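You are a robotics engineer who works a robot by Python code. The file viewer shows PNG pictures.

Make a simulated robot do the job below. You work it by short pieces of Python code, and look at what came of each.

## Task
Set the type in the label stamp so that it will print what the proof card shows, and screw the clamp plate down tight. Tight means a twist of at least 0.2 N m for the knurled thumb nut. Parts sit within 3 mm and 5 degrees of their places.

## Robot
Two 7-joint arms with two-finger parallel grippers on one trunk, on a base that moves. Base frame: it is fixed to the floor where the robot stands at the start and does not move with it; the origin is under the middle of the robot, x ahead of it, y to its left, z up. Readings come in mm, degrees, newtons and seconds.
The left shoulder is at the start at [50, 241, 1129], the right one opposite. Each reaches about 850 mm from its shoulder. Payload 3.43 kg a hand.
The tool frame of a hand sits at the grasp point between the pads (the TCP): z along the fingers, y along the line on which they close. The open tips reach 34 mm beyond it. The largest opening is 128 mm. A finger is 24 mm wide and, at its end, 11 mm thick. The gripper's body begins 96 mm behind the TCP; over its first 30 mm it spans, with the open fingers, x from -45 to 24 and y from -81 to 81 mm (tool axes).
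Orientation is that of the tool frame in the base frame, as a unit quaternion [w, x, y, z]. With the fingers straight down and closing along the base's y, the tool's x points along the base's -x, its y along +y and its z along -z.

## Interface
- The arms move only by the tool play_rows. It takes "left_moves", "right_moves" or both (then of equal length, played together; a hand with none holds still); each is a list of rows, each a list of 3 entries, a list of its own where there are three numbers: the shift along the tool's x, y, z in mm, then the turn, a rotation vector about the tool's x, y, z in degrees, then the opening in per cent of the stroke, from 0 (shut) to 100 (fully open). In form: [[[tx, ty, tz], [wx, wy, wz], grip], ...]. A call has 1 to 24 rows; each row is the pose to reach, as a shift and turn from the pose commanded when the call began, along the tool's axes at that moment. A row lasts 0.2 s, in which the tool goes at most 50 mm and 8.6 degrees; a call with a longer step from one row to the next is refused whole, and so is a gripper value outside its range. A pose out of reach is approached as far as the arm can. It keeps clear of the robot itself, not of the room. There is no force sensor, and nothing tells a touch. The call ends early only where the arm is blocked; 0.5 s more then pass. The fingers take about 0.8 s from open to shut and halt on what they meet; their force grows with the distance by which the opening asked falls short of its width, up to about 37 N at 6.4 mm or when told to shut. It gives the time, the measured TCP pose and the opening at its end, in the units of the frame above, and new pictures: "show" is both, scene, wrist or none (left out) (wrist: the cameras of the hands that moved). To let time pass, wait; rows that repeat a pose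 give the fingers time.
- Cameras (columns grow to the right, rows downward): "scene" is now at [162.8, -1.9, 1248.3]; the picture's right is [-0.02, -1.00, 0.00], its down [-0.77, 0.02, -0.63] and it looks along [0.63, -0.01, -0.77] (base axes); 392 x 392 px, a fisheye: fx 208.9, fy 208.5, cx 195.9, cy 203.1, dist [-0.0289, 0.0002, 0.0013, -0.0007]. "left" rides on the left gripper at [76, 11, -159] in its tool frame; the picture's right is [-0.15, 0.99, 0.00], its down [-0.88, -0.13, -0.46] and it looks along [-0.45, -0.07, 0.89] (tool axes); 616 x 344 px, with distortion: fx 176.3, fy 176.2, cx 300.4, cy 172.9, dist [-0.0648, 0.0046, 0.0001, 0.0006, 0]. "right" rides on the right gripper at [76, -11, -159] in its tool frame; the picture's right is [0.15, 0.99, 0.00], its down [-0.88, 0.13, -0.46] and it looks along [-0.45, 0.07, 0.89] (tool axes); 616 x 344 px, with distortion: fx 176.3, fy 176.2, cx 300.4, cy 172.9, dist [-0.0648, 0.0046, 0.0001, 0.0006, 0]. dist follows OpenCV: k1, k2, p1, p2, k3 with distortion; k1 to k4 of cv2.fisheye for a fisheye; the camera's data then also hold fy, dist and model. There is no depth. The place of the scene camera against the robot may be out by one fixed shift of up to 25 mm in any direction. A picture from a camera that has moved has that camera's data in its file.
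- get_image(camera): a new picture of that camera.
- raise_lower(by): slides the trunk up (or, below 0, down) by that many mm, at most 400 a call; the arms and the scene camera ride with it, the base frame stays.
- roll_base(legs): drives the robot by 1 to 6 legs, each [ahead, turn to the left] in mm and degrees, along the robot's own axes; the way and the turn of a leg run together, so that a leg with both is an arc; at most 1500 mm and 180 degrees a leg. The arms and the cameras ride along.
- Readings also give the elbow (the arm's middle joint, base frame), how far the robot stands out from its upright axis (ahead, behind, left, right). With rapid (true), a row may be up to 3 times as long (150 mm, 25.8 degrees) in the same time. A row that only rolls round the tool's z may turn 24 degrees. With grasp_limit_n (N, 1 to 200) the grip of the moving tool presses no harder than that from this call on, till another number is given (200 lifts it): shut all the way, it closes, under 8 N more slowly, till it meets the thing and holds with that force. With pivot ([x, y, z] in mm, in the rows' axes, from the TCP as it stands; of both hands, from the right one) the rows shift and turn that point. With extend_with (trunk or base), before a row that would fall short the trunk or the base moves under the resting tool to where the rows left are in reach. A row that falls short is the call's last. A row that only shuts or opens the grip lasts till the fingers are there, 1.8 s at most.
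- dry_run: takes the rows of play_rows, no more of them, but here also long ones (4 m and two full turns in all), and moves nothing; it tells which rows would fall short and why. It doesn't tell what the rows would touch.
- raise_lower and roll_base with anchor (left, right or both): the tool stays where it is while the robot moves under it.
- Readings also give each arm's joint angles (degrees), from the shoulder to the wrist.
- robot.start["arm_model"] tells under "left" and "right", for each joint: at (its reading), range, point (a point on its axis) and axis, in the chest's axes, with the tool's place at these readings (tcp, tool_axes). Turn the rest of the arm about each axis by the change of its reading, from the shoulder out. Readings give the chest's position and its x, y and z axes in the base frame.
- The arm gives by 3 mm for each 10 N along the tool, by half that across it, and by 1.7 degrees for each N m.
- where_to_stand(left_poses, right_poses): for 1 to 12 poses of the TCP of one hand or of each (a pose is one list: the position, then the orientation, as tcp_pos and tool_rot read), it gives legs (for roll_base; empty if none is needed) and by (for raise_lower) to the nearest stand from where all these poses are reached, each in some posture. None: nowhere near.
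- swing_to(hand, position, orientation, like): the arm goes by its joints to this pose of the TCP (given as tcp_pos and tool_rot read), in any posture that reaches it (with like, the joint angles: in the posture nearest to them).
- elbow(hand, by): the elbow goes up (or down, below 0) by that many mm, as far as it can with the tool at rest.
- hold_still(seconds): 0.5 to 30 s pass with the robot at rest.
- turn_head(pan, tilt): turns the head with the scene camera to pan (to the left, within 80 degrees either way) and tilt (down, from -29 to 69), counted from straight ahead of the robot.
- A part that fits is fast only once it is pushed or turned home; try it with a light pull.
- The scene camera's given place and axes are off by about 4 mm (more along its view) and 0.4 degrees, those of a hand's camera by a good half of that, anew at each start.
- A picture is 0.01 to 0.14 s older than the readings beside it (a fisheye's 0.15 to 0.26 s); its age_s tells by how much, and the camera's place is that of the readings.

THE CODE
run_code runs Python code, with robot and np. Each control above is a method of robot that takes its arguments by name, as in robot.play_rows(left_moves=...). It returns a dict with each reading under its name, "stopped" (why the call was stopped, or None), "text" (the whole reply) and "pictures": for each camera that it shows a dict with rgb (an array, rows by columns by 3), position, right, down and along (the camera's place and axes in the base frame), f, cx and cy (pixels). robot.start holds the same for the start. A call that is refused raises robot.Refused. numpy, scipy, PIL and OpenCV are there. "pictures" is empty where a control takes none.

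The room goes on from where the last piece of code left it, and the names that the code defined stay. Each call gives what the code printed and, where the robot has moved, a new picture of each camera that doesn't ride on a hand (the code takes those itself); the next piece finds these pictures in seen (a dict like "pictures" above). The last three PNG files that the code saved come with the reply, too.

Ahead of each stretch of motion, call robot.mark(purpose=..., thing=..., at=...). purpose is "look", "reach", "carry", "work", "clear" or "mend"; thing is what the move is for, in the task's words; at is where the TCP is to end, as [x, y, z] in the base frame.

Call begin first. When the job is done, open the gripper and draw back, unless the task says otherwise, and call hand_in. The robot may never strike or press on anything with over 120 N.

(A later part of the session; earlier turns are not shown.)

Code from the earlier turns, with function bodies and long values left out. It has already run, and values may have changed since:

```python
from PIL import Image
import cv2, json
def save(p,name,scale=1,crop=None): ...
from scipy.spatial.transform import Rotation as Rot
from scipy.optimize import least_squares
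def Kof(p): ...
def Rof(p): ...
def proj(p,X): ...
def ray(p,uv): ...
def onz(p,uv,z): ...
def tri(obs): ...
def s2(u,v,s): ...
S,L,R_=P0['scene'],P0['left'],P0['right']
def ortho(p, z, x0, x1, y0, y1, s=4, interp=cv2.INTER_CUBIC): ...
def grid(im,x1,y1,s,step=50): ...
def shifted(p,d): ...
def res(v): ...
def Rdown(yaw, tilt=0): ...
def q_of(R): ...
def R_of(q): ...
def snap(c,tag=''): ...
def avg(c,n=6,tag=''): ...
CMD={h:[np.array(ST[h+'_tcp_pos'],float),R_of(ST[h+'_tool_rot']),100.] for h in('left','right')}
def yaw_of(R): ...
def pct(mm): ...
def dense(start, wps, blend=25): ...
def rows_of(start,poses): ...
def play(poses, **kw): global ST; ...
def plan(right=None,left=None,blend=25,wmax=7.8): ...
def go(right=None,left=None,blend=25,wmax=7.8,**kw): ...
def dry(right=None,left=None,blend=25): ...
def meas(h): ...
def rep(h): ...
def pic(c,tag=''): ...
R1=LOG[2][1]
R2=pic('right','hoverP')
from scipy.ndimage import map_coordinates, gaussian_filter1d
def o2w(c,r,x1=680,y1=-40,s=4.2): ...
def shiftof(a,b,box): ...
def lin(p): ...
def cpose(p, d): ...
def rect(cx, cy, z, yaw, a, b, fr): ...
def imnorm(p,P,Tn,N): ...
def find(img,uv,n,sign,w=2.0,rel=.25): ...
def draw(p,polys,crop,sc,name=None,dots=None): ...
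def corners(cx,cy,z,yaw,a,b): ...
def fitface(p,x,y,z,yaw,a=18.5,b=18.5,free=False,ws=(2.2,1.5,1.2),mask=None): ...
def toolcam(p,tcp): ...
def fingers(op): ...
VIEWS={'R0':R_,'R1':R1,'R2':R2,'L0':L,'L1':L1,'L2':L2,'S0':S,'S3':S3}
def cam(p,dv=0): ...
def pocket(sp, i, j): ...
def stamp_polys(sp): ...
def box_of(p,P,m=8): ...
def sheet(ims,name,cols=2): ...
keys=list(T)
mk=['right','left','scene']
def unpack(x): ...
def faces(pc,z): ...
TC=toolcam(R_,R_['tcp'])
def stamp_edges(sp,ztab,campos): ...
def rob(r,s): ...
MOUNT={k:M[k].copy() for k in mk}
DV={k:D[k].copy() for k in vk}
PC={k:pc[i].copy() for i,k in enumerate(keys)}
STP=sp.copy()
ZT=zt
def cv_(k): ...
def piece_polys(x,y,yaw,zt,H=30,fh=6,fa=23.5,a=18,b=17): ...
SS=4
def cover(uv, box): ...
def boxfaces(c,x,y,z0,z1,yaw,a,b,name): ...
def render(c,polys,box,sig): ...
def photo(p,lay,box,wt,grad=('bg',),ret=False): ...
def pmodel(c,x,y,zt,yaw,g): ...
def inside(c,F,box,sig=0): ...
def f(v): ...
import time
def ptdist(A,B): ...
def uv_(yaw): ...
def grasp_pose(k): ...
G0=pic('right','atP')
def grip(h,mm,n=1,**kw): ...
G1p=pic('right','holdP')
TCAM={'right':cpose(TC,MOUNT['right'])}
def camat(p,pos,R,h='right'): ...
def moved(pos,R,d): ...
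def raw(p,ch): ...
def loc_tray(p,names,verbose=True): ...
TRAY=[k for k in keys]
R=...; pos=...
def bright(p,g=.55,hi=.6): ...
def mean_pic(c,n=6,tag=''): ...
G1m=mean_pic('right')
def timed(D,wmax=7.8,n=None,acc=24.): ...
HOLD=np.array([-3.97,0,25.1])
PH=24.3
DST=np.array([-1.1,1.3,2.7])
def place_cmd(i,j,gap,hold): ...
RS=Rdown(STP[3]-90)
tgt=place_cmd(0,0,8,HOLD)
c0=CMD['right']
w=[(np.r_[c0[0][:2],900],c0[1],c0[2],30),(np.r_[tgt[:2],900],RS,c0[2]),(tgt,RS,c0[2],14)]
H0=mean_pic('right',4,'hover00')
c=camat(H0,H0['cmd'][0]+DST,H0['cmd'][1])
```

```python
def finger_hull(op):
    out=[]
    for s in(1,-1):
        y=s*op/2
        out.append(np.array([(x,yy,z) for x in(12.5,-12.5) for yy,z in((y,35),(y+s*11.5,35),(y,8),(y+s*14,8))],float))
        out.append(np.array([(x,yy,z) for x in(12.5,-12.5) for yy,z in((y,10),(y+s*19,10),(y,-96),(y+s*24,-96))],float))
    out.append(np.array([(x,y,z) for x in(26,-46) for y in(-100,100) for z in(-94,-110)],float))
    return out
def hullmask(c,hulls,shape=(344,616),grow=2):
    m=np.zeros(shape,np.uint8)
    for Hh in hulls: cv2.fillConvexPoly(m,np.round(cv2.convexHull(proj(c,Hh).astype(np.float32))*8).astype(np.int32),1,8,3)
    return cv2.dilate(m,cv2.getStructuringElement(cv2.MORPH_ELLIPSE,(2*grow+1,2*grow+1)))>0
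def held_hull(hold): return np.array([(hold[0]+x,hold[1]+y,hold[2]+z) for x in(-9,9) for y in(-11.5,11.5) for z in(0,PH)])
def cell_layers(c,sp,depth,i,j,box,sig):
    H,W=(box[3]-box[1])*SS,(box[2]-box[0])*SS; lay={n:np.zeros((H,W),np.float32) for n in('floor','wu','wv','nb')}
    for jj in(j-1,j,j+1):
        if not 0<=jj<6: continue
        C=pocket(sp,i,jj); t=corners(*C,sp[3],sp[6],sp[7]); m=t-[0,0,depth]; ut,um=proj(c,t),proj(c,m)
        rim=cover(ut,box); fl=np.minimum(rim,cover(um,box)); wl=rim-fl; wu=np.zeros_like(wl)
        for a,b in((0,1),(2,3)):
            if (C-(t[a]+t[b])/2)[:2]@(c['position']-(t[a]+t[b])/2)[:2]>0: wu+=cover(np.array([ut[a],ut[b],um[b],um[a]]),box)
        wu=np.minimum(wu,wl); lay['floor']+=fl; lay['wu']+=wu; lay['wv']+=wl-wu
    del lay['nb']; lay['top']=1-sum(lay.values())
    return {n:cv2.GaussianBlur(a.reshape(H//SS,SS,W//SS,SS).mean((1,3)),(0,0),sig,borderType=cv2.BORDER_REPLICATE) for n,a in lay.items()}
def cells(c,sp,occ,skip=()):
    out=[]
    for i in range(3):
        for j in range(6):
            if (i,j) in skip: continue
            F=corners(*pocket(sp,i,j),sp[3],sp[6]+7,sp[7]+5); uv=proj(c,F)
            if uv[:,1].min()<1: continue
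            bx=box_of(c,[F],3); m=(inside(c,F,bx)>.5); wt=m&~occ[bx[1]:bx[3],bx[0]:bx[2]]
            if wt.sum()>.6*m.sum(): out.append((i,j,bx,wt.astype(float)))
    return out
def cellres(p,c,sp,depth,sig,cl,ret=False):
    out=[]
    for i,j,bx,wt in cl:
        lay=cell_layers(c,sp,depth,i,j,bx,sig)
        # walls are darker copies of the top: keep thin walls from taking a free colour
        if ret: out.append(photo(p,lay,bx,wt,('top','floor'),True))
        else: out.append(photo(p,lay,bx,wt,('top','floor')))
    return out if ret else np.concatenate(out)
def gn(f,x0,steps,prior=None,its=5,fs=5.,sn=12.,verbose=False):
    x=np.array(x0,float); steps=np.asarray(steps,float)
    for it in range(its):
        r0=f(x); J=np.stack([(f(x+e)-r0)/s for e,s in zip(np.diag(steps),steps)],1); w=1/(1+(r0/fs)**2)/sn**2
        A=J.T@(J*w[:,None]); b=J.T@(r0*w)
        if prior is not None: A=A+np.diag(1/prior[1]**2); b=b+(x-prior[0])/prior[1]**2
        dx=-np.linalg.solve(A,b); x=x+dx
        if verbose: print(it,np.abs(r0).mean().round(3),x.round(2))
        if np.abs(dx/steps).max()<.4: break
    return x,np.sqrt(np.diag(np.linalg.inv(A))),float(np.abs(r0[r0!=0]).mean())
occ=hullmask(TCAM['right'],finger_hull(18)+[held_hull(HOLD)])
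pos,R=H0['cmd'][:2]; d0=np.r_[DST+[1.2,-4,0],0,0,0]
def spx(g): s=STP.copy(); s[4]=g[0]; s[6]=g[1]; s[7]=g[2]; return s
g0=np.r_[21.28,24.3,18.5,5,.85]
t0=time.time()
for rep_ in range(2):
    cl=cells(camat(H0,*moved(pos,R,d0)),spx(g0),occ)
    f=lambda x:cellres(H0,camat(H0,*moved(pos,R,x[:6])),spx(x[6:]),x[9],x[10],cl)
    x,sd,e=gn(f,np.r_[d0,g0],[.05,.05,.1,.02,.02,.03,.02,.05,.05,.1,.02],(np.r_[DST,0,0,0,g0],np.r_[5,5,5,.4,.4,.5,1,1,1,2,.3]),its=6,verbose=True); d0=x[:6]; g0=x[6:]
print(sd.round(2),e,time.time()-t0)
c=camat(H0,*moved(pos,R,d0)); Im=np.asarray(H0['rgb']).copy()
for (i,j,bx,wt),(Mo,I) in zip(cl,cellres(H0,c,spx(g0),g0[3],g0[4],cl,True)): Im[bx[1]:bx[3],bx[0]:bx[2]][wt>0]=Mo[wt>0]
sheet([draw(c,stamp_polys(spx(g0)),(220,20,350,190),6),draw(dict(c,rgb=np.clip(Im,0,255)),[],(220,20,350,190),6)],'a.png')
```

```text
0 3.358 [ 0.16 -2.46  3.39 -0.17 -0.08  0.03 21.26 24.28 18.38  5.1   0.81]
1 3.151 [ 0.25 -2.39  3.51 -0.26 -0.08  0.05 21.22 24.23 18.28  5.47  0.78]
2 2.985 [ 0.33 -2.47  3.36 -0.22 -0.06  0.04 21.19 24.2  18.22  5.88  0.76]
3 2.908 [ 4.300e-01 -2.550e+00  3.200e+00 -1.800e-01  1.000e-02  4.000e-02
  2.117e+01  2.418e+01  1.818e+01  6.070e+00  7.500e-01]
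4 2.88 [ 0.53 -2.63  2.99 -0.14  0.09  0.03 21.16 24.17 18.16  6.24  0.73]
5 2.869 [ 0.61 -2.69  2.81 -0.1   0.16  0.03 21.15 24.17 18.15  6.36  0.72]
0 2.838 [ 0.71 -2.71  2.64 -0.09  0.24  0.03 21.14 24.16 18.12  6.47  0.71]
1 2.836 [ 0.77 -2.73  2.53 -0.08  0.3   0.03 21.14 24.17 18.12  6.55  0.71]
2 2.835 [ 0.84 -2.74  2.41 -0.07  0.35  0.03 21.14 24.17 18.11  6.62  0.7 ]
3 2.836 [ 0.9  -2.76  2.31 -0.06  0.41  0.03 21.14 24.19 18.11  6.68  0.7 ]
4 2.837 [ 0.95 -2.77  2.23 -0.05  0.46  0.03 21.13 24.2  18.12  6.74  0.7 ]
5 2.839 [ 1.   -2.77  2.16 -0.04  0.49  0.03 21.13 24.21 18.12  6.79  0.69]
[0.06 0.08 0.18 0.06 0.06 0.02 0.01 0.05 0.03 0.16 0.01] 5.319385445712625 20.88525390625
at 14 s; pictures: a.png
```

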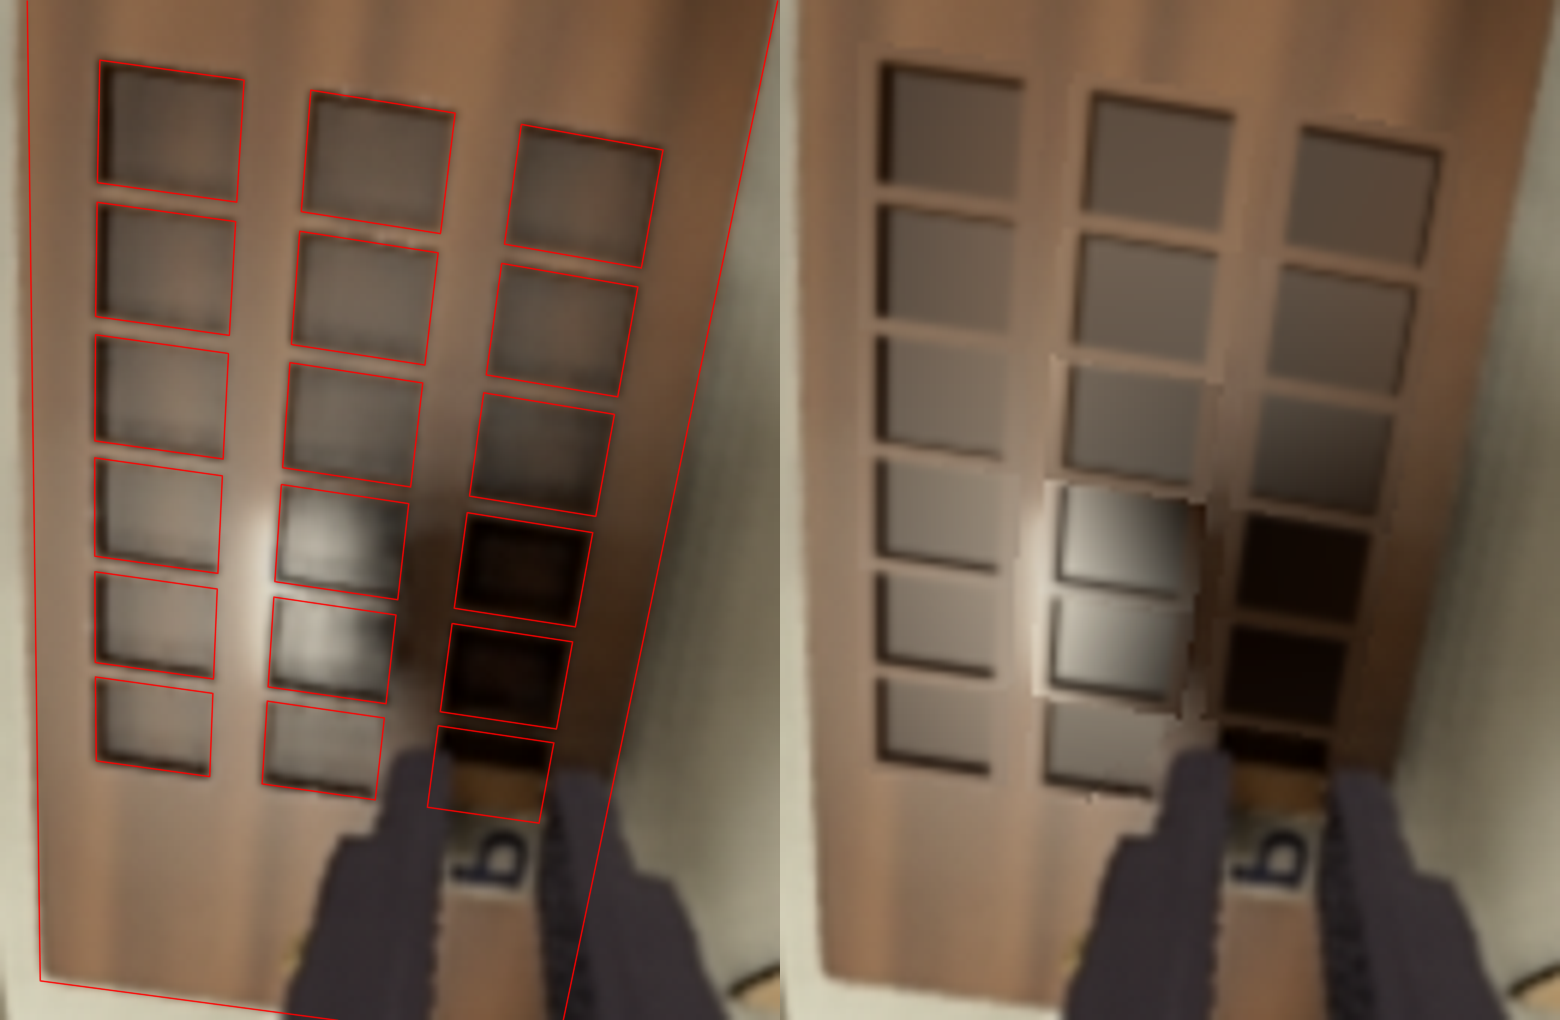

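```python
STP=spx(g0); PD=6.
GRID=[(i,j) for i in range(3) for j in range(6)]
PSE={'H0':(proj(c,[pocket(STP,i,j) for i,j,_,_ in cl]),[(i,j) for i,j,_,_ in cl],.1)}
for k in('R0','R1','L0','L1','L2','S0','S3'):
    p=VIEWS[k]; c0=cv_(k); oc=np.zeros(p['rgb'].shape[:2],bool)
    if k=='R0': oc=hullmask(TCAM['right'],finger_hull(128),grow=3)
    cl_=cells(c0,STP,oc)
    def spv(x): s=STP.copy(); s[:4]+=x[:4]; return s
    x,sd,e=gn(lambda x:cellres(p,c0,spv(x),PD,x[4],cl_),[0,0,0,0,.75],[.1,.1,.2,.05,.02],(np.r_[0,0,0,0,.75],np.r_[5,5,5,1,.1]),its=7)
    print(k,len(cl_),x.round(2),sd.round(2),round(e,1))
    PSE[k]=(proj(c0,[pocket(spv(x),i,j) for i,j,_,_ in cl_]),[(i,j) for i,j,_,_ in cl_],.2)
```

```text
R0 14 [-0.52 -0.32  0.19  0.18  0.71] [0.2  0.45 0.68 0.1  0.02] 3.0
R1 18 [-0.14  0.26 -2.06  0.07  0.72] [0.06 0.21 0.44 0.07 0.02] 3.6
L0 18 [-0.47 -0.29 -0.91 -0.02  1.03] [0.1  0.12 0.47 0.08 0.02] 2.9
L1 18 [ 0.32  0.18  0.22 -0.05  0.88] [0.04 0.07 0.18 0.03 0.01] 3.8
L2 18 [-0.23  1.68  0.98 -0.18  0.86] [0.06 0.18 0.24 0.05 0.02] 2.8
S0 18 [-3.51 -1.29  3.12  0.11  0.67] [0.37 0.16 0.5  0.07 0.02] 4.9
S3 18 [-1.08 -1.09  1.48  0.13  0.73] [0.2  0.1  0.44 0.06 0.02] 4.4
at 14 s; pictures: none, as the robot has not moved
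```

```python
VIEWS.update(G0=G0,H0=H0); DV.update(G0=np.zeros(6),H0=np.zeros(6)); vk=list(VIEWS)
# base camera pose of a hand view: mean of the given one and the one from the commanded pose
def basecam(k):
    p=VIEWS[k]
    if 'cmd' in p:
        pos,R=p['cmd'][:2]; q=dict(p); a=np.asarray(pos)+R.apply(TC['position']); print(k,'given - commanded',(p['position']-a).round(1),'tcp read - cmd',(p['tcp'][0]-pos).round(1))
        q['position']=(a+np.asarray(p['position']))/2; return q
    return p
BC={k:basecam(k) for k in vk}
x=np.r_[np.concatenate([MOUNT[k] for k in mk]),np.concatenate([DV[k] for k in vk]),np.concatenate([PC[k] for k in keys]),STP,ZT,0]
x[18+6*vk.index('G0'):][:3]=Rof(G0)@np.array([-1.1,1.3,2.7]); 
for it,w in enumerate((2.5,1.6,1.3)):
    M,D,pc,sp,zt,_=unpack(x); OBS=[]
    for k in('R0','R1','R2','G0','L0','L1','S3'):
        p=BC[k]; c=cpose(p,M[p['cam']]+D[k])
        uv,n=imnorm(c,*faces(pc,zt)); q,ok,g=find(raw(p,2),uv,n,-1,w,.12); ok=ok.reshape(len(keys),-1)
        ok&=(ok.mean(1)>.85)[:,None]
        if k=='G0': ok[[keys.index(m) for m in('P','G1','hex')]]=False
        if k=='R2': ok[[keys.index(m) for m in('G1',)]]=False
        OBS.append((k,q,n,ok.ravel(),1/.2 if k in('R2','G0') else 1/.3 if k[0]=='R' else 1/.7))
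    def f(x,verbose=False):
        M,D,pc,sp,zt,_=unpack(x); F=faces(pc,zt)[0]; out=[]; cs={k:cpose(BC[k],M[BC[k]['cam']]+D[k]) for k in vk}
        for k,q,n,ok,wt in OBS:
            e=((proj(cs[k],F)-q)*n).sum(1)[ok]
            if verbose: print(k,len(e),e.mean().round(2),e.std().round(2))
            out.append(rob((e-e.mean())*wt,2)*.35)
        for k,(uv,ij,s) in PSE.items():
            e=(proj(cs[k],[pocket(sp,i,j) for i,j in ij])-uv).ravel(); out.append(e/s*.7)
            if verbose: print(k,'pockets',e.std().round(2))
        for k in mk: out.append(M[k]/([2,2,3,.25,.25,.25] if k!='scene' else [15,15,15,.4,.4,.4]))
        for k in vk: out.append(D[k]/([.9,.9,.9,.12,.12,.12]))
        c=cpose(TC,M['right']); d=proj(c,[(12,0,34)])[0]-proj(toolcam(R2,R2['tcp']),[(12,0,34)])[0]
        out.append([(d[0]-2.3)/.5,(d[1]+.5)/1.]); out.append(sp[6:]-STP[6:]); out.append([x[-1]])
        return np.concatenate(out)
    o=least_squares(f,x,max_nfev=8); x=o.x
    M,D,pc,sp,zt,_=unpack(x); print(it,round(o.cost,1),sp.round(2),round(zt,2))
f(x,True)
for k in mk: print(k,M[k].round(2))
for k in vk: print(k,D[k].round(2))
C=np.linalg.pinv(o.jac.T@o.jac); print('sd',np.sqrt(np.diag(C))[-12:].round(2),'sd dz',np.sqrt(C[-2,-2]+C[-10,-10]-2*C[-2,-10]))
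print('tray pitch',np.linalg.norm(pc[keys.index('G1'),:2]-pc[keys.index('D'),:2])/4,np.linalg.norm(pc[keys.index('B'),:2]-pc[keys.index('O'),:2])/2)
XBA=x.copy()
```

```text
R2 given - commanded [1.9 0.6 1.2] tcp read - cmd [ 1.2 -0.5  0.7]
G0 given - commanded [0.7 1.6 0.6] tcp read - cmd [-0.2 -0.5 -0.3]
H0 given - commanded [ 1.7  2.  -0. ] tcp read - cmd [ 0.8 -0.7 -1.8]
0 144.2 [472.77 114.07 807.26   7.72  21.44  35.93  24.21  18.12 123.52 237.29] 812.79
1 95.3 [472.75 114.09 807.2    7.71  21.45  35.93  24.21  18.12 123.52 237.29] 812.9
2 88.4 [472.77 114.09 807.18   7.71  21.45  35.93  24.21  18.12 123.52 237.29] 812.9
R0 575 -0.39 0.28
R1 605 -0.33 0.22
R2 445 -0.2 0.17
G0 335 -0.11 0.17
L0 470 -0.53 0.23
L1 493 -0.51 0.25
S3 512 -0.26 0.34
H0 pockets 0.01
R0 pockets 0.02
R1 pockets 0.05
L0 pockets 0.03
L1 pockets 0.02
L2 pockets 0.04
S0 pockets 0.04
S3 pockets 0.04
right [-1.65  0.1   4.73  0.12  0.01 -0.1 ]
left [ 0.91  0.29 -1.83  0.02  0.16 -0.04]
scene [10.79  8.16  5.1  -0.2   0.48 -0.06]
R0 [ 0.35  0.22  0.94 -0.02  0.07  0.01]
R1 [ 0.42  0.18 -1.28  0.03  0.03  0.1 ]
R2 [-0.26  0.09 -0.07  0.01  0.03 -0.11]
L0 [-0.01  0.27 -0.1  -0.02  0.01  0.03]
L1 [ 0.05  0.12  0.19 -0.03  0.04 -0.02]
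L2 [ 0.14 -0.33 -0.26  0.05 -0.01 -0.01]
S0 [ 0.09 -0.29  0.3   0.05  0.03  0.01]
S3 [-0.05  0.32 -0.29 -0.06  0.02 -0.02]
G0 [-0.52  0.13  0.29  0.01 -0.13  0.01]
H0 [ 0.57  0.09  0.64 -0.04  0.05 -0.02]
sd [0.8  0.8  2.02 0.13 0.06 0.11 1.   1.   1.   1.   1.99 1.  ] sd dz 0.6688831916407465
tray pitch 37.884188671116206 41.86651373204365
at 14 s; pictures: none, as the robot has not moved
```

```python
f0=f
def f(x):
    M,D,pc,sp,zt,_=unpack(x); g=lambda a,b:np.linalg.norm(pc[keys.index(a),:2]-pc[keys.index(b),:2])
    return np.r_[f0(x),(sp[4]-21.5)/.02,(sp[5]-36)/.04,((g('G1','C2')+g('P','G2'))/10-38)/.05]
o=least_squares(f,XBA,max_nfev=8); x=o.x; M,D,pc,sp,zt,_=unpack(x); print(round(o.cost,1),sp.round(2),round(zt,2))
for k in mk: print(k,M[k].round(2))
MOUNT={k:M[k].copy() for k in mk}; DV={k:D[k].copy() for k in vk}; PC={k:pc[i].copy() for i,k in enumerate(keys)}; STP=sp.copy(); ZT=zt
STP[4:8]=21.5,36,24.6,18.45; FA,FB=18.6,17.6; PH=24.8; PD=6.3
def cv_(k): return cam(BC[k],DV[k])
TCAM={'right':cpose(TC,MOUNT['right'])}; print(TCAM['right']['position'].round(2))
for p in(R2,G0,G1p):
    d=loc_tray(p,[k for k in TRAY if k!='P']); pos,R=moved(*p['cmd'][:2],d)
    print('P in tool',R.inv().apply(np.r_[PC['P'][:2],ZT]-pos).round(2))
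HOLD=R.inv().apply(np.r_[PC['P'][:2],ZT]-pos); DTR=d
def loc_stamp(p,d0,skip=(),hold=None,extra=(),op=18):
    pos,R=p['cmd'][:2]; d=np.array(d0,float)
    occ=hullmask(TCAM['right'],finger_hull(op)+([held_hull(hold)] if hold is not None else []))
    c=camat(p,*moved(pos,R,d))
    if len(extra): occ=occ|hullmask(c,extra)
    cl=cells(c,STP,occ,skip)
    x,sd,e=gn(lambda x:cellres(p,camat(p,*moved(pos,R,x[:6])),STP,PD,.72,cl),d,[.05,.05,.1,.02,.02,.03],(np.r_[d0[:3],0,0,0],np.r_[3,3,2,.1,.1,.4]),its=10)
    return x,sd,e,len(cl)
c=cv_('H0'); pos,R=H0['cmd'][:2]; d0=np.r_[c['position']-camat(H0,pos,R)['position'],0,0,0]; print(d0.round(2))
d,sd,e,n=loc_stamp(H0,d0,hold=HOLD); print(d.round(2),sd.round(2),e,n)
pos,R=moved(pos,R,d); print('pocket in tool',R.inv().apply(pocket(STP,0,0)-pos).round(2))
def tool_piece(hold):
    return piece_polys(0,0,0,0,PH,6.3,22.6,18.6,17.6)
def held_polys(hold): 
    return [np.c_[P[:,1]+hold[0],P[:,0]+hold[1],hold[2]-P[:,2]] for P in tool_piece(hold)]
tc=dict(TCAM['right'],rgb=bright(H0,.8,.5)['rgb'])
sheet([draw(tc,[],(280,130,330,180),14),draw(tc,held_polys(HOLD*[1,0,1])+[R.inv().apply(P-pos) for P in stamp_polys(STP)[:2]],(280,130,330,180),14)],'a.png')
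```

```text
88.8 [472.78 114.38 806.58   7.71  21.5   36.    24.21  18.12 123.52 237.29] 812.43
right [-1.62  0.01  4.74  0.11  0.   -0.1 ]
left [ 1.39  0.36 -1.98  0.03  0.17 -0.03]
scene [10.85  8.38  4.69 -0.2   0.46 -0.06]
[  73.52  -12.08 -154.89]
tray loc [-0.    0.5   0.48  0.11  0.08 -0.12] n 416 rms 0.17 bias 0.08
P in tool [-6.53  0.87 98.03]
tray loc [-0.53  0.25 -0.21  0.    0.26  0.19] n 360 rms 0.18 bias -0.04
P in tool [-5.78  1.83 29.35]
tray loc [-0.38  0.31 -0.43  0.01  0.25  0.2 ] n 364 rms 0.2 bias -0.05
P in tool [-5.8   1.67 29.13]
[ 1.49  1.07 -0.63  0.    0.    0.  ]
[ 0.67  1.66 -0.34 -0.    0.23  0.12] [0.06 0.07 0.08 0.05 0.05 0.01] 5.341422489219371 17
pocket in tool [-0.85 -0.45 61.33]
at 14 s; pictures: a.png
```

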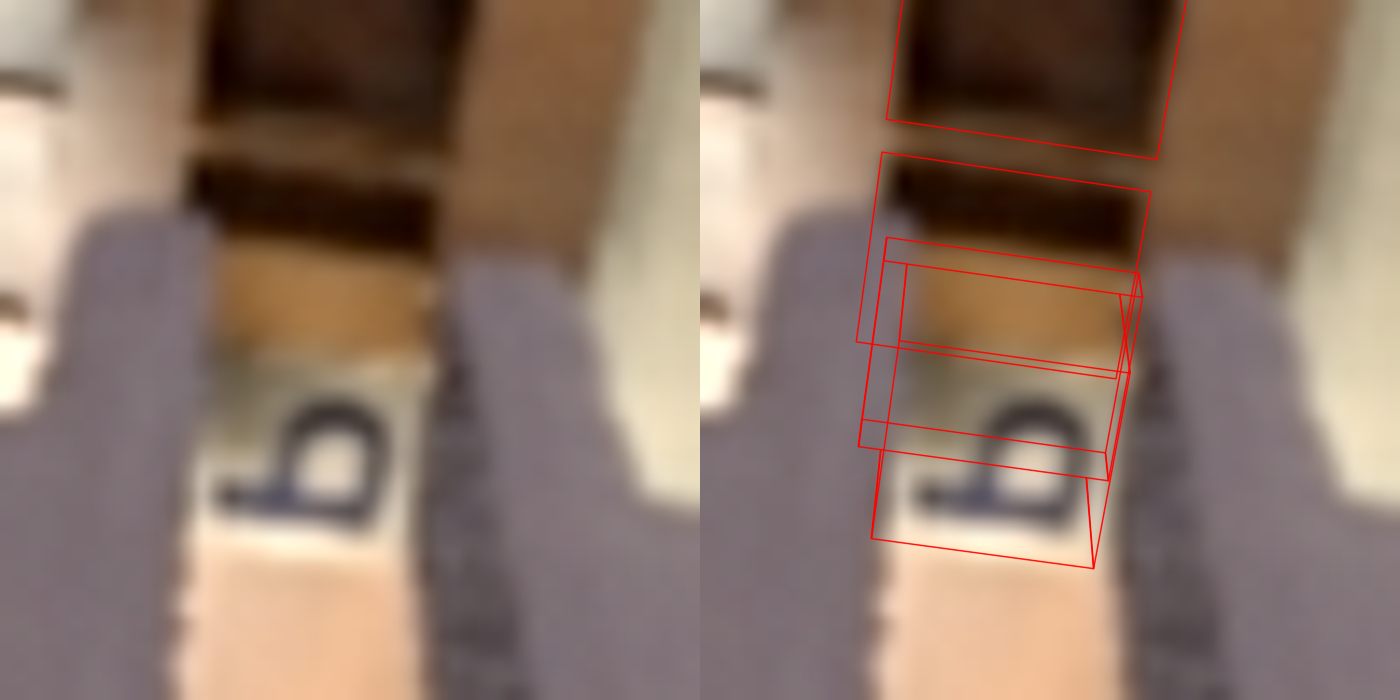

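```python
tc=TCAM['right']
for nm,p,op in(('H0',H0,17.8),('G1p',G1p,17.9),('G0',G0,27.9),('R2',R2,32),('R0',R_,127.6),('R1',R1,127.6)):
    out=[]
    for s in(-1,1):
        xe=12 if (s<0 and op/2<12) else -12
        zs=np.arange(20,-50,-4.); P=np.c_[np.full(len(zs),xe),np.full(len(zs),s*op/2),zs]
        uv,n=imnorm(tc,P,np.tile([0,0,1.],(len(zs),1)),np.tile([0,-s,0.],(len(zs),1)))
        q,ok,g=find(raw(p,1),uv,n,1,4,.1); ok&=g>.04
        v=ray(tc,q); t=(xe-tc['position'][0])/v[:,0]; y=tc['position'][1]+v[:,1]*t
        out.append(np.where(ok,y,np.nan))
    print(nm,op,'\n  mid',((out[0]+out[1])/2).round(1),'\n  gap',(out[1]-out[0]).round(1))
def face_patch(p,c,C,ux,vx,s=4,h=8):
    a=np.arange(-h,h+.01,1/s); A,B=np.meshgrid(a,a,indexing='ij'); X=np.asarray(C)+A.ravel()[:,None]*ux+B.ravel()[:,None]*vx
    uv=proj(c,X); return map_coordinates(np.asarray(p['rgb'],float)[...,:2].mean(2),[uv[:,1],uv[:,0]],order=3).reshape(A.shape)
def glyph(pt):
    bgd=cv2.GaussianBlur(cv2.morphologyEx(pt.astype(np.float32),cv2.MORPH_CLOSE,cv2.getStructuringElement(cv2.MORPH_ELLIPSE,(25,25))),(0,0),3); return (1-pt/bgd).astype(np.float32)
def gshift(a,b):
    W=np.eye(2,3,dtype=np.float32); m=np.zeros(a.shape,np.uint8); m[4:-4,4:-4]=1
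    cc,W=cv2.findTransformECC(a,b,W,cv2.MOTION_TRANSLATION,(3,100,1e-6),m,3); return (W[::-1,2]/4).round(2),round(cc,3)
u,v=uv_(PC['P'][2]); gR=glyph(face_patch(R2,cv_('R2'),np.r_[PC['P'][:2],ZT],u,v))
ims=[gR]
for nm,p in(('G0',G0),('G1m',G1m),('H0',H0)):
    g=glyph(face_patch(p,tc,[HOLD[0],0,HOLD[2]],np.array([0,1.,0]),np.array([1.,0,0]))); ims.append(g); print(nm,'shift y,x',gshift(gR,g))
Image.fromarray(np.clip(np.hstack(ims)*400,0,255).astype(np.uint8)).resize((1040,260)).save('a.png')
```

```text
H0 17.8 
  mid [nan nan nan nan nan nan nan nan nan 0.4 0.4 0.8 0.7 0.7 0.5 0.6 0.7 0.6] 
  gap [ nan  nan  nan  nan  nan  nan  nan  nan  nan 19.3 19.2 19.6 19.4 19.3
 19.2 19.3 19.3 19. ]
G1p 17.9 
  mid [nan nan nan nan nan nan nan nan nan nan nan nan nan nan nan nan 0.7 0.6] 
  gap [ nan  nan  nan  nan  nan  nan  nan  nan  nan  nan  nan  nan  nan  nan
  nan  nan 19.2 19.2]
G0 27.9 
  mid [ nan  nan  nan  nan  nan  0.6  0.5  0.9  0.6  0.7 -1.4 -1.1  0.6  0.4
  0.4  0.6  0.8  0.6] 
  gap [ nan  nan  nan  nan  nan 29.2 28.8 28.9 29.2 29.2 24.6 25.6 29.1 28.5
 28.8 28.7 29.  28.9]
R2 32 
  mid [nan nan nan 0.3 0.1 0.5 0.4 0.6 nan nan 0.5 0.6 0.7 0.8 0.7 0.5 0.7 0.7] 
  gap [ nan  nan  nan 32.9 33.1 33.  33.  32.8  nan  nan 32.8 33.4 33.2 33.3
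 33.3 33.  33.1 33.3]
R0 127.6 
  mid [0.3 0.4 0.7 0.3 0.4 0.3 0.4 0.3 0.7 nan 0.6 0.5 0.5 0.4 0.6 0.2 0.6 0.6] 
  gap [129.8 130.4 129.3 130.  130.  130.2 130.1 130.1 129.4   nan 129.9 129.8
 129.9 130.  129.7 129.1 129.7 129.8]
R1 127.6 
  mid [ 0.1  0.2  nan  2.6  0.4  0.3  0.3  0.5  nan  0.2  0.5  0.4  0.6  0.4
  0.6  0.5  0.5 -1.1] 
  gap [130.2 130.4   nan 125.4 130.  130.  130.2 129.7   nan 130.1 130.  130.
 130.  129.9 129.8 129.9 129.7 126.7]
G0 shift y,x (array([1.65, 0.06], dtype=float32), 0.967)
G1m shift y,x (array([ 0.54, -0.17], dtype=float32), 0.944)
H0 shift y,x (array([0.51, 0.07], dtype=float32), 0.95)
at 14 s; pictures: a.png
```

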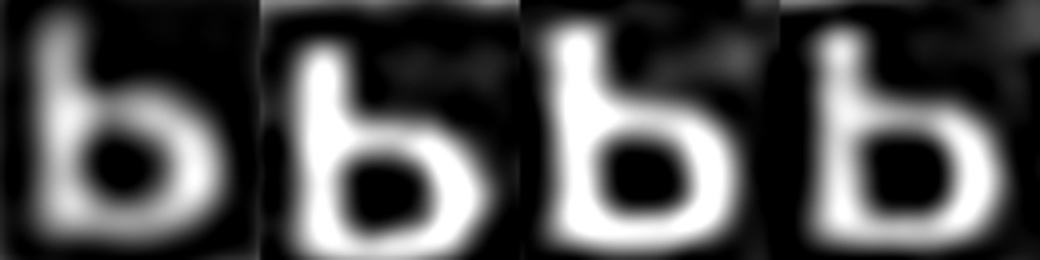

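```python
TCAM['right']['position']=TCAM['right']['position']+[0,-.5,0]
HOLD=np.array([-5.75,0,29.15])
def pocket_err(p,d,i,j,hold):
    pos,R=moved(*p['cmd'][:2],d)
    return pocket(STP,i,j)-(pos+R.apply([hold[0],hold[1],hold[2]+PH]))   # world vector from foot's underside to rim centre
d=d+np.r_[RS.apply([0,.5,0]),0,0,0]; e=pocket_err(H0,d,0,0,HOLD); print(e.round(2))
c0=CMD['right']; go([(c0[0]+e+[0,0,2],c0[1],c0[2],6)]); rep('right')
H1=mean_pic('right',4,'low00'); d1,sd,er,n=loc_stamp(H1,d,hold=HOLD); print(d.round(2),d1.round(2),er,n)
print('left to go',pocket_err(H1,d1,0,0,HOLD).round(2))
g=glyph(face_patch(H1,TCAM['right'],HOLD,np.array([0,1.,0]),np.array([1.,0,0]))); print(gshift(gR,g))
def show_hold(p,d,hold,i,j,name='a.png'):
    pos,R=moved(*p['cmd'][:2],d); tc=dict(TCAM['right'],rgb=bright(p,.75,.7)['rgb']); bx=(270,120,340,185)
    sheet([draw(tc,[],bx,9),draw(tc,held_polys(hold)[:3:2]+[R.inv().apply(P-pos) for P in stamp_polys(STP)[:18]],bx,9)],name)
show_hold(H1,d1,HOLD,0,0)
```

```text
[-1.64  4.72 -7.38]
right t 14.9 pos [514.5  70.7 862.1] err [ 0.6  0.8 -0.8] yaw -82.3 roterr [-0.01  0.16  0.01] open 17.8 q [88.8, 15.1, -94.4, 99.7, -91.8, 85.5, -3.3] chest [118.1, 9.7, 1129.7]
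[ 1.16  1.73 -0.34 -0.    0.23  0.12] [ 0.52  1.52 -0.48 -0.04  0.04  0.14] 5.416650536677914 16
left to go [ 0.46  0.25 -1.87]
(array([ 0.03, -0.02], dtype=float32), 0.956)
at 15 s; pictures: scene, a.png
```

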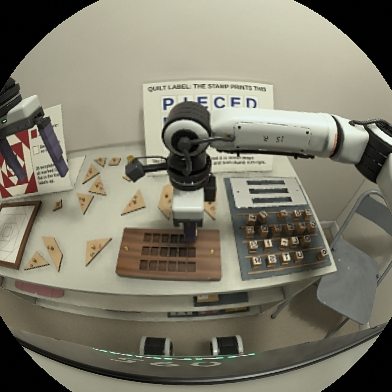

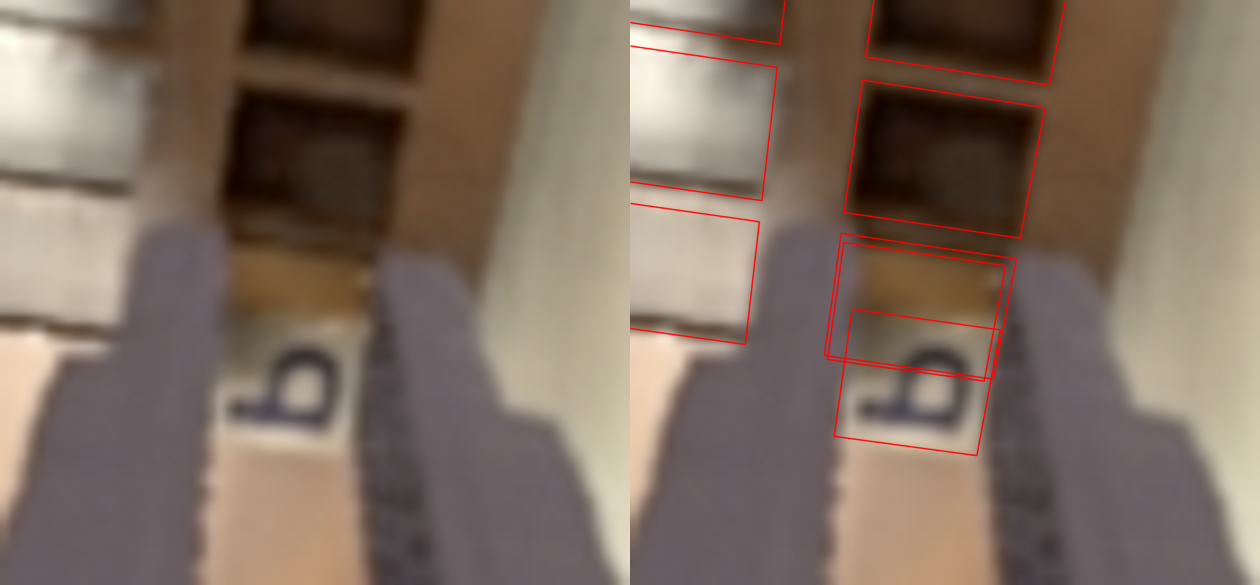

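```python
e=pocket_err(H1,d1,0,0,HOLD); c0=CMD['right']; lat=np.r_[e[:2]*.8,0]
go([(c0[0]+lat+[0,0,-.8],c0[1],c0[2],4),(c0[0]+lat+[0,0,e[2]-5.6],c0[1],c0[2],4)],blend=.5); rep('right')
H2=mean_pic('right',4,'in00'); d2,sd,er,n=loc_stamp(H2,d1,hold=HOLD); print(d2.round(2),er,n)
print('left to go',pocket_err(H2,d2,0,0,HOLD).round(2))
g=glyph(face_patch(H2,TCAM['right'],HOLD,np.array([0,1.,0]),np.array([1.,0,0]))); print(gshift(gR,g))
show_hold(H2,d2,HOLD,0,0)
```

```text
right t 15.7 pos [513.1  71.4 861.3] err [-1.2  1.3  5.9] yaw -82.5 roterr [-0.11  0.4  -0.15] open 17.8 q [88.6, 15.0, -94.5, 99.3, -91.8, 85.5, -3.6] chest [117.7, 10.0, 1130.5]
[ 0.46  1.81  0.38  0.31 -0.23  0.09] 8.85928535801241 16
left to go [-0.1  -0.56  4.77]
(array([ 0.03, -0.02], dtype=float32), 0.951)
at 16 s; pictures: scene, a.png
```

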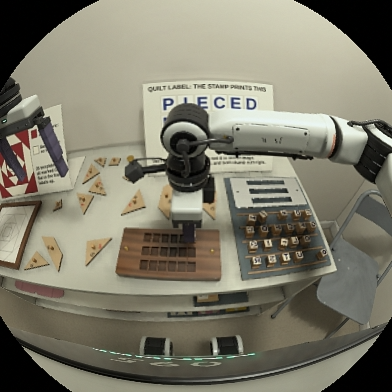

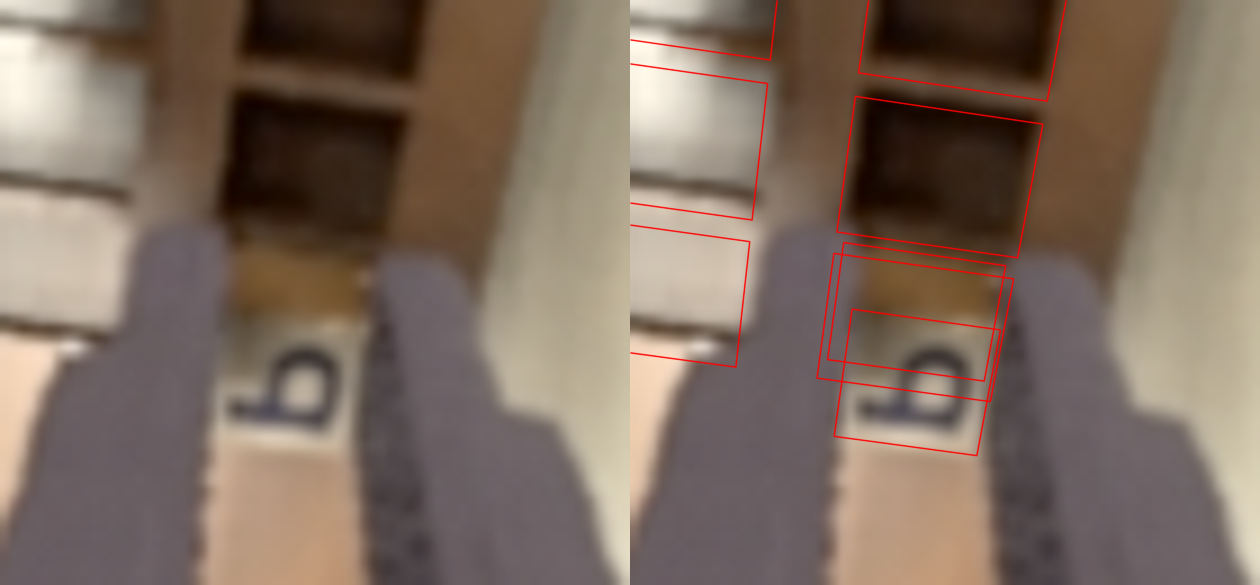

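```python
H2=mean_pic('right',10,'in00')
d2,sd,er,n=loc_stamp(H2,d1+[0,0,6.3,0,0,0],hold=HOLD); print(d2.round(2),er,n)
print('left to go',pocket_err(H2,d2,0,0,HOLD).round(2))
def stamp_ortho(p,d,i,j,hu=30,hv=30,s=12,z=None):
    c=camat(p,*moved(*p['cmd'][:2],d)); u,v=uv_(STP[3]); C=pocket(STP,i,j)
    if z is not None: C[2]=z
    V,U=np.meshgrid(np.arange(hv,-hv-.001,-1/s),np.arange(-hu,hu+.001,1/s),indexing='ij'); uv=proj(c,C+U.ravel()[:,None]*u+V.ravel()[:,None]*v)
    I=np.stack([map_coordinates(np.asarray(p['rgb'],float)[...,k],[uv[:,1],uv[:,0]],order=3).reshape(U.shape) for k in range(3)],-1)
    return I,U[0],V[:,0]
import matplotlib; matplotlib.use('Agg'); import matplotlib.pyplot as plt
fig,ax=plt.subplots(2,3,figsize=(16,11))
for r_,(p,dd) in enumerate(((H0,d),(H2,d2))):
    I,U,V=stamp_ortho(p,dd,0,0,24,36)
    ax[r_,0].imshow(np.clip(I/170,0,1)**.7,extent=(U[0],U[-1],V[-1],V[0]))
    for vv in(0,21.5): ax[r_,0].add_patch(plt.Rectangle((-12.3,vv-9.22),24.6,18.45,fill=False,color='r',lw=.5))
    ax[r_,1].plot(V,I[:,np.abs(U)<5].mean(1)); [ax[r_,1].axvline(a,color='k',lw=.5) for a in(9.22,12.28,30.72,33.78)]; ax[r_,1].set_xlim(0,36); ax[r_,1].set_ylim(0,130); ax[r_,1].grid()
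    ax[r_,2].plot(U,I[np.abs(V-23)<5].mean(0)); [ax[r_,2].axvline(a,color='k',lw=.5) for a in(-12.3,12.3)]
plt.tight_layout(); plt.savefig('a.png',dpi=90); plt.close()
```

```text
[ 0.21  1.62  6.04 -0.17  0.12  0.1 ] 5.447115025959437 16
left to go [ 0.48  0.07 -0.93]
Traceback (most recent call last):
  File "code32", line 11, in <module>
    import matplotlib; matplotlib.use('Agg'); import matplotlib.pyplot as plt
    ^^^^^^^^^^^^^^^^^
ModuleNotFoundError: No module named 'matplotlib'
at 16 s; pictures: none, as the robot has not moved
```

```python
ims=[]
for p,dd in((H0,d),(H1,d1),(H2,d2)):
    I,U,V=stamp_ortho(p,dd,0,0,20,36)
    im=np.ascontiguousarray((np.clip(I/170,0,1)**.7*255).astype(np.uint8))
    for vv in(0,21.5):
        cv2.rectangle(im,(int((20-12.3)*12),int((36-vv-9.22)*12)),(int((20+12.3)*12),int((36-vv+9.22)*12)),(255,0,0),1)
    ims.append(im)
    pr=I[:,np.abs(U)<5].mean(1)[:,0]; print('v',[(round(a,1),int(b)) for a,b in zip(V[::6],pr[::6]) if 3<a<15.1]); 
    pr=I[np.abs(V-23)<5].mean(0)[:,0]; print('u',[(round(a,1),int(b)) for a,b in zip(U[::6],pr[::6]) if 9.4<abs(a)<15.1])
sheet(ims,'a.png',3)
```

```text
v [(np.float64(15.0), 16), (np.float64(14.5), 20), (np.float64(14.0), 24), (np.float64(13.5), 27), (np.float64(13.0), 30), (np.float64(12.5), 32), (np.float64(12.0), 34), (np.float64(11.5), 36), (np.float64(11.0), 36), (np.float64(10.5), 36), (np.float64(10.0), 34), (np.float64(9.5), 30), (np.float64(9.0), 26), (np.float64(8.5), 21), (np.float64(8.0), 17), (np.float64(7.5), 14), (np.float64(7.0), 12), (np.float64(6.5), 11), (np.float64(6.0), 11), (np.float64(5.5), 11), (np.float64(5.0), 11), (np.float64(4.5), 11), (np.float64(4.0), 13), (np.float64(3.5), 16)]
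u [(np.float64(-15.0), 53), (np.float64(-14.5), 53), (np.float64(-14.0), 54), (np.float64(-13.5), 53), (np.float64(-13.0), 49), (np.float64(-12.5), 41), (np.float64(-12.0), 32), (np.float64(-11.5), 22), (np.float64(-11.0), 15), (np.float64(-10.5), 10), (np.float64(-10.0), 8), (np.float64(-9.5), 9), (np.float64(9.5), 10), (np.float64(10.0), 11), (np.float64(10.5), 15), (np.float64(11.0), 21), (np.float64(11.5), 29), (np.float64(12.0), 37), (np.float64(12.5), 44), (np.float64(13.0), 49), (np.float64(13.5), 52), (np.float64(14.0), 54), (np.float64(14.5), 55), (np.float64(15.0), 55)]
v [(np.float64(15.0), 19), (np.float64(14.5), 20), (np.float64(14.0), 22), (np.float64(13.5), 23), (np.float64(13.0), 26), (np.float64(12.5), 28), (np.float64(12.0), 31), (np.float64(11.5), 33), (np.float64(11.0), 34), (np.float64(10.5), 33), (np.float64(10.0), 32), (np.float64(9.5), 33), (np.float64(9.0), 35), (np.float64(8.5), 40), (np.float64(8.0), 46), (np.float64(7.5), 52), (np.float64(7.0), 57), (np.float64(6.5), 61), (np.float64(6.0), 63), (np.float64(5.5), 64), (np.float64(5.0), 65), (np.float64(4.5), 65), (np.float64(4.0), 66), (np.float64(3.5), 66)]
u [(np.float64(-15.0), 53), (np.float64(-14.5), 53), (np.float64(-14.0), 53), (np.float64(-13.5), 51), (np.float64(-13.0), 47), (np.float64(-12.5), 40), (np.float64(-12.0), 31), (np.float64(-11.5), 21), (np.float64(-11.0), 13), (np.float64(-10.5), 8), (np.float64(-10.0), 6), (np.float64(-9.5), 6), (np.float64(9.5), 17), (np.float64(10.0), 18), (np.float64(10.5), 22), (np.float64(11.0), 27), (np.float64(11.5), 33), (np.float64(12.0), 40), (np.float64(12.5), 46), (np.float64(13.0), 50), (np.float64(13.5), 52), (np.float64(14.0), 54), (np.float64(14.5), 55), (np.float64(15.0), 55)]
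v [(np.float64(15.0), 16), (np.float64(14.5), 17), (np.float64(14.0), 19), (np.float64(13.5), 21), (np.float64(13.0), 23), (np.float64(12.5), 26), (np.float64(12.0), 29), (np.float64(11.5), 31), (np.float64(11.0), 33), (np.float64(10.5), 34), (np.float64(10.0), 36), (np.float64(9.5), 39), (np.float64(9.0), 43), (np.float64(8.5), 47), (np.float64(8.0), 52), (np.float64(7.5), 56), (np.float64(7.0), 59), (np.float64(6.5), 61), (np.float64(6.0), 63), (np.float64(5.5), 63), (np.float64(5.0), 64), (np.float64(4.5), 65), (np.float64(4.0), 65), (np.float64(3.5), 65)]
u [(np.float64(-15.0), 54), (np.float64(-14.5), 54), (np.float64(-14.0), 54), (np.float64(-13.5), 52), (np.float64(-13.0), 48), (np.float64(-12.5), 40), (np.float64(-12.0), 30), (np.float64(-11.5), 20), (np.float64(-11.0), 12), (np.float64(-10.5), 8), (np.float64(-10.0), 6), (np.float64(-9.5), 6), (np.float64(9.5), 18), (np.float64(10.0), 19), (np.float64(10.5), 22), (np.float64(11.0), 27), (np.float64(11.5), 33), (np.float64(12.0), 40), (np.float64(12.5), 46), (np.float64(13.0), 51), (np.float64(13.5), 53), (np.float64(14.0), 55), (np.float64(14.5), 55), (np.float64(15.0), 55)]
at 16 s; pictures: a.png
```

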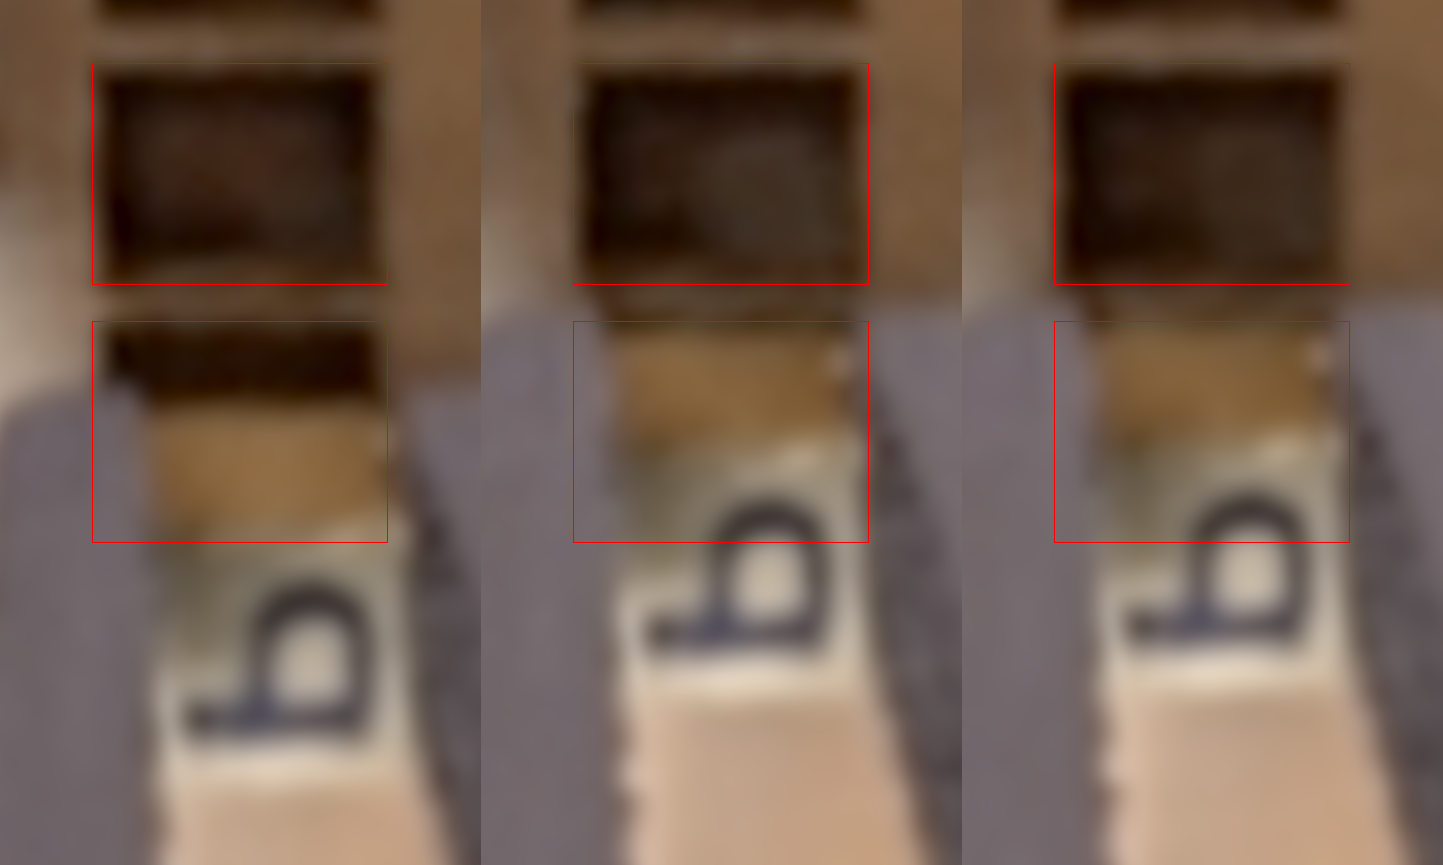

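```python
def photo(p,lay,box,wt,grad=('bg',),ret=False):
    I=lin(p)[box[1]:box[3],box[0]:box[2]]; H,W=I.shape[:2]; Y,X=np.mgrid[-1:1:H*1j,-1:1:W*1j]
    if 'wl' not in p: p['wl']=116/(cv2.GaussianBlur(lin(p).mean(2),(0,0),2)+.004)**.55
    cols=[]
    for n,a in lay.items():
        cols.append(a)
        if n in grad: cols+=[a*X,a*Y]
    A=np.stack([a.ravel() for a in cols],1); w=(wt*p['wl'][box[1]:box[3],box[0]:box[2]]).ravel()[:,None]; B=I.reshape(-1,3)
    G=(A*w).T@(A*w); co=np.linalg.solve(G+1e-6*np.trace(G)/len(G)*np.eye(len(G)),(A*w).T@(B*w)); Mo=A@co
    return (np.clip(Mo.reshape(I.shape),0,1)**(1/2.2)*255,I**(1/2.2)*255) if ret else ((Mo-B)*w).ravel()
def pmodel2(c,x,y,zt,yaw,g):
    H,hl,lp,lm,a,b=g; u,v=uv_(yaw); s=(lp-lm)/2
    F=boxfaces(c,x+u[0]*s,y+u[1]*s,zt-H,zt-hl,yaw,lp+lm,b,'f'); B=boxfaces(c,x,y,zt-hl,zt,yaw,a,b,'b')
    return [('s'+n[2:] if n[1]=='s' else n,P) for n,P in F+B]
items=[]
for vn,ks in(('G0',('T','U','E1','E2','F','B','K','O','hex')),('R2',('1','7','D','S','I'))):
    c=cv_(vn); c.pop('lin',None); c.pop('wl',None)
    for k in ks:
        pl=[F for n,F in pmodel2(c,*PC[k][:2],ZT,PC[k][2],(25,18.5,11.5,11.5,18,17))]; bx=box_of(c,pl,4)
        sil=render(c,[('a',F) for F in pl],bx,1.3)['a']; gl=inside(c,corners(*PC[k][:2],ZT,PC[k][2],15.5,14.5),bx)
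        rg=np.asarray(c['rgb'],float)[bx[1]:bx[3],bx[0]:bx[2]]; rail=cv2.dilate(((rg[...,0]-rg[...,2]>35)&(sil<.05)).astype(np.uint8),np.ones((5,5),np.uint8))>0
        items.append((c,k,bx,((sil>.04)&(gl<.2)&~rail).astype(float)))
def fit_items(items,g0,its=6):
    g=np.array(g0,float); U=[np.array(PC[k]) for _,k,_,_ in items]
    for it in range(its):
        n=len(g); A=np.zeros((n+3*len(items),)*2); b=np.zeros(len(A)); tot=[]
        for i,(c,k,bx,wt) in enumerate(items):
            F=lambda z:photo(c,render(c,pmodel2(c,z[n],z[n+1],ZT,z[n+2],z[:6]),bx,z[6]),bx,wt)
            z=np.r_[g,U[i]]; r0=F(z); stp=np.r_[.1,.1,.05,.05,.05,.05,.02,.05,.05,.1]
            J=np.stack([(F(z+e)-F(z-e))/2/s for e,s in zip(np.diag(stp),stp)],1); w=1/(1+(r0/8)**2)/144
            ix=np.r_[np.arange(n),n+3*i+np.arange(3)]; A[np.ix_(ix,ix)]+=J.T@(J*w[:,None]); b[ix]+=J.T@(r0*w); tot.append(np.abs(r0[r0!=0]).mean())
        dx=-np.linalg.solve(A+np.eye(len(A))*.05,b)*1.3; g+=dx[:n]; U=[u+dx[n+3*i:n+3*i+3] for i,u in enumerate(U)]
        print(it,np.mean(tot).round(2),g.round(2))
    return g,U,np.sqrt(np.diag(np.linalg.inv(A)))[:n]
g,U,sd=fit_items(items,[25,18.5,11.5,11.5,18,17,.85],7); print(sd.round(2)); print({k:(u-PC[k]).round(2).tolist() for (_,k,_,_),u in zip(items,U)})
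ims=[]
for (c,k,bx,wt),u in list(zip(items,U))[:8]:
    Mo,I=photo(c,render(c,pmodel2(c,u[0],u[1],ZT,u[2],g[:6]),bx,g[6]),bx,wt,ret=True); Mo[wt==0]=I[wt==0]
    ims+=[cv2.resize(np.clip(a,0,255).astype(np.uint8),None,fx=9,fy=9,interpolation=cv2.INTER_CUBIC) for a in(I,Mo)]
sheet(ims,'a.png',4)
```

```text
0 6.81 [25.84 18.12 11.29 11.61 18.12 17.11  0.81]
1 6.21 [26.16 17.96 11.15 11.66 18.16 17.14  0.8 ]
2 6.06 [26.17 17.89 11.06 11.67 18.18 17.15  0.79]
3 6.0 [26.12 17.87 11.   11.67 18.19 17.16  0.79]
4 5.98 [26.09 17.86 10.96 11.67 18.19 17.16  0.79]
5 5.97 [26.08 17.86 10.94 11.66 18.19 17.16  0.79]
6 5.96 [26.07 17.86 10.92 11.66 18.19 17.16  0.79]
[0.21 0.09 0.05 0.04 0.02 0.02 0.01]
{'T': [0.01, 0.0, -0.3], 'U': [0.14, 0.01, 0.13], 'E1': [-0.05, 0.02, -0.07], 'E2': [0.04, 0.07, 0.32], 'F': [0.09, 0.24, 1.21], 'B': [0.07, 0.18, 0.29], 'K': [-0.06, 0.01, -0.42], 'O': [-0.28, 0.02, 0.35], 'hex': [-1.36, -0.24, -2.69], '1': [0.22, 0.12, 1.74], '7': [-0.2, -0.14, -0.62], 'D': [-0.07, -0.01, 0.33], 'S': [0.2, 0.07, 0.19], 'I': [-0.13, 0.04, -0.47]}
at 16 s; pictures: a.png
```

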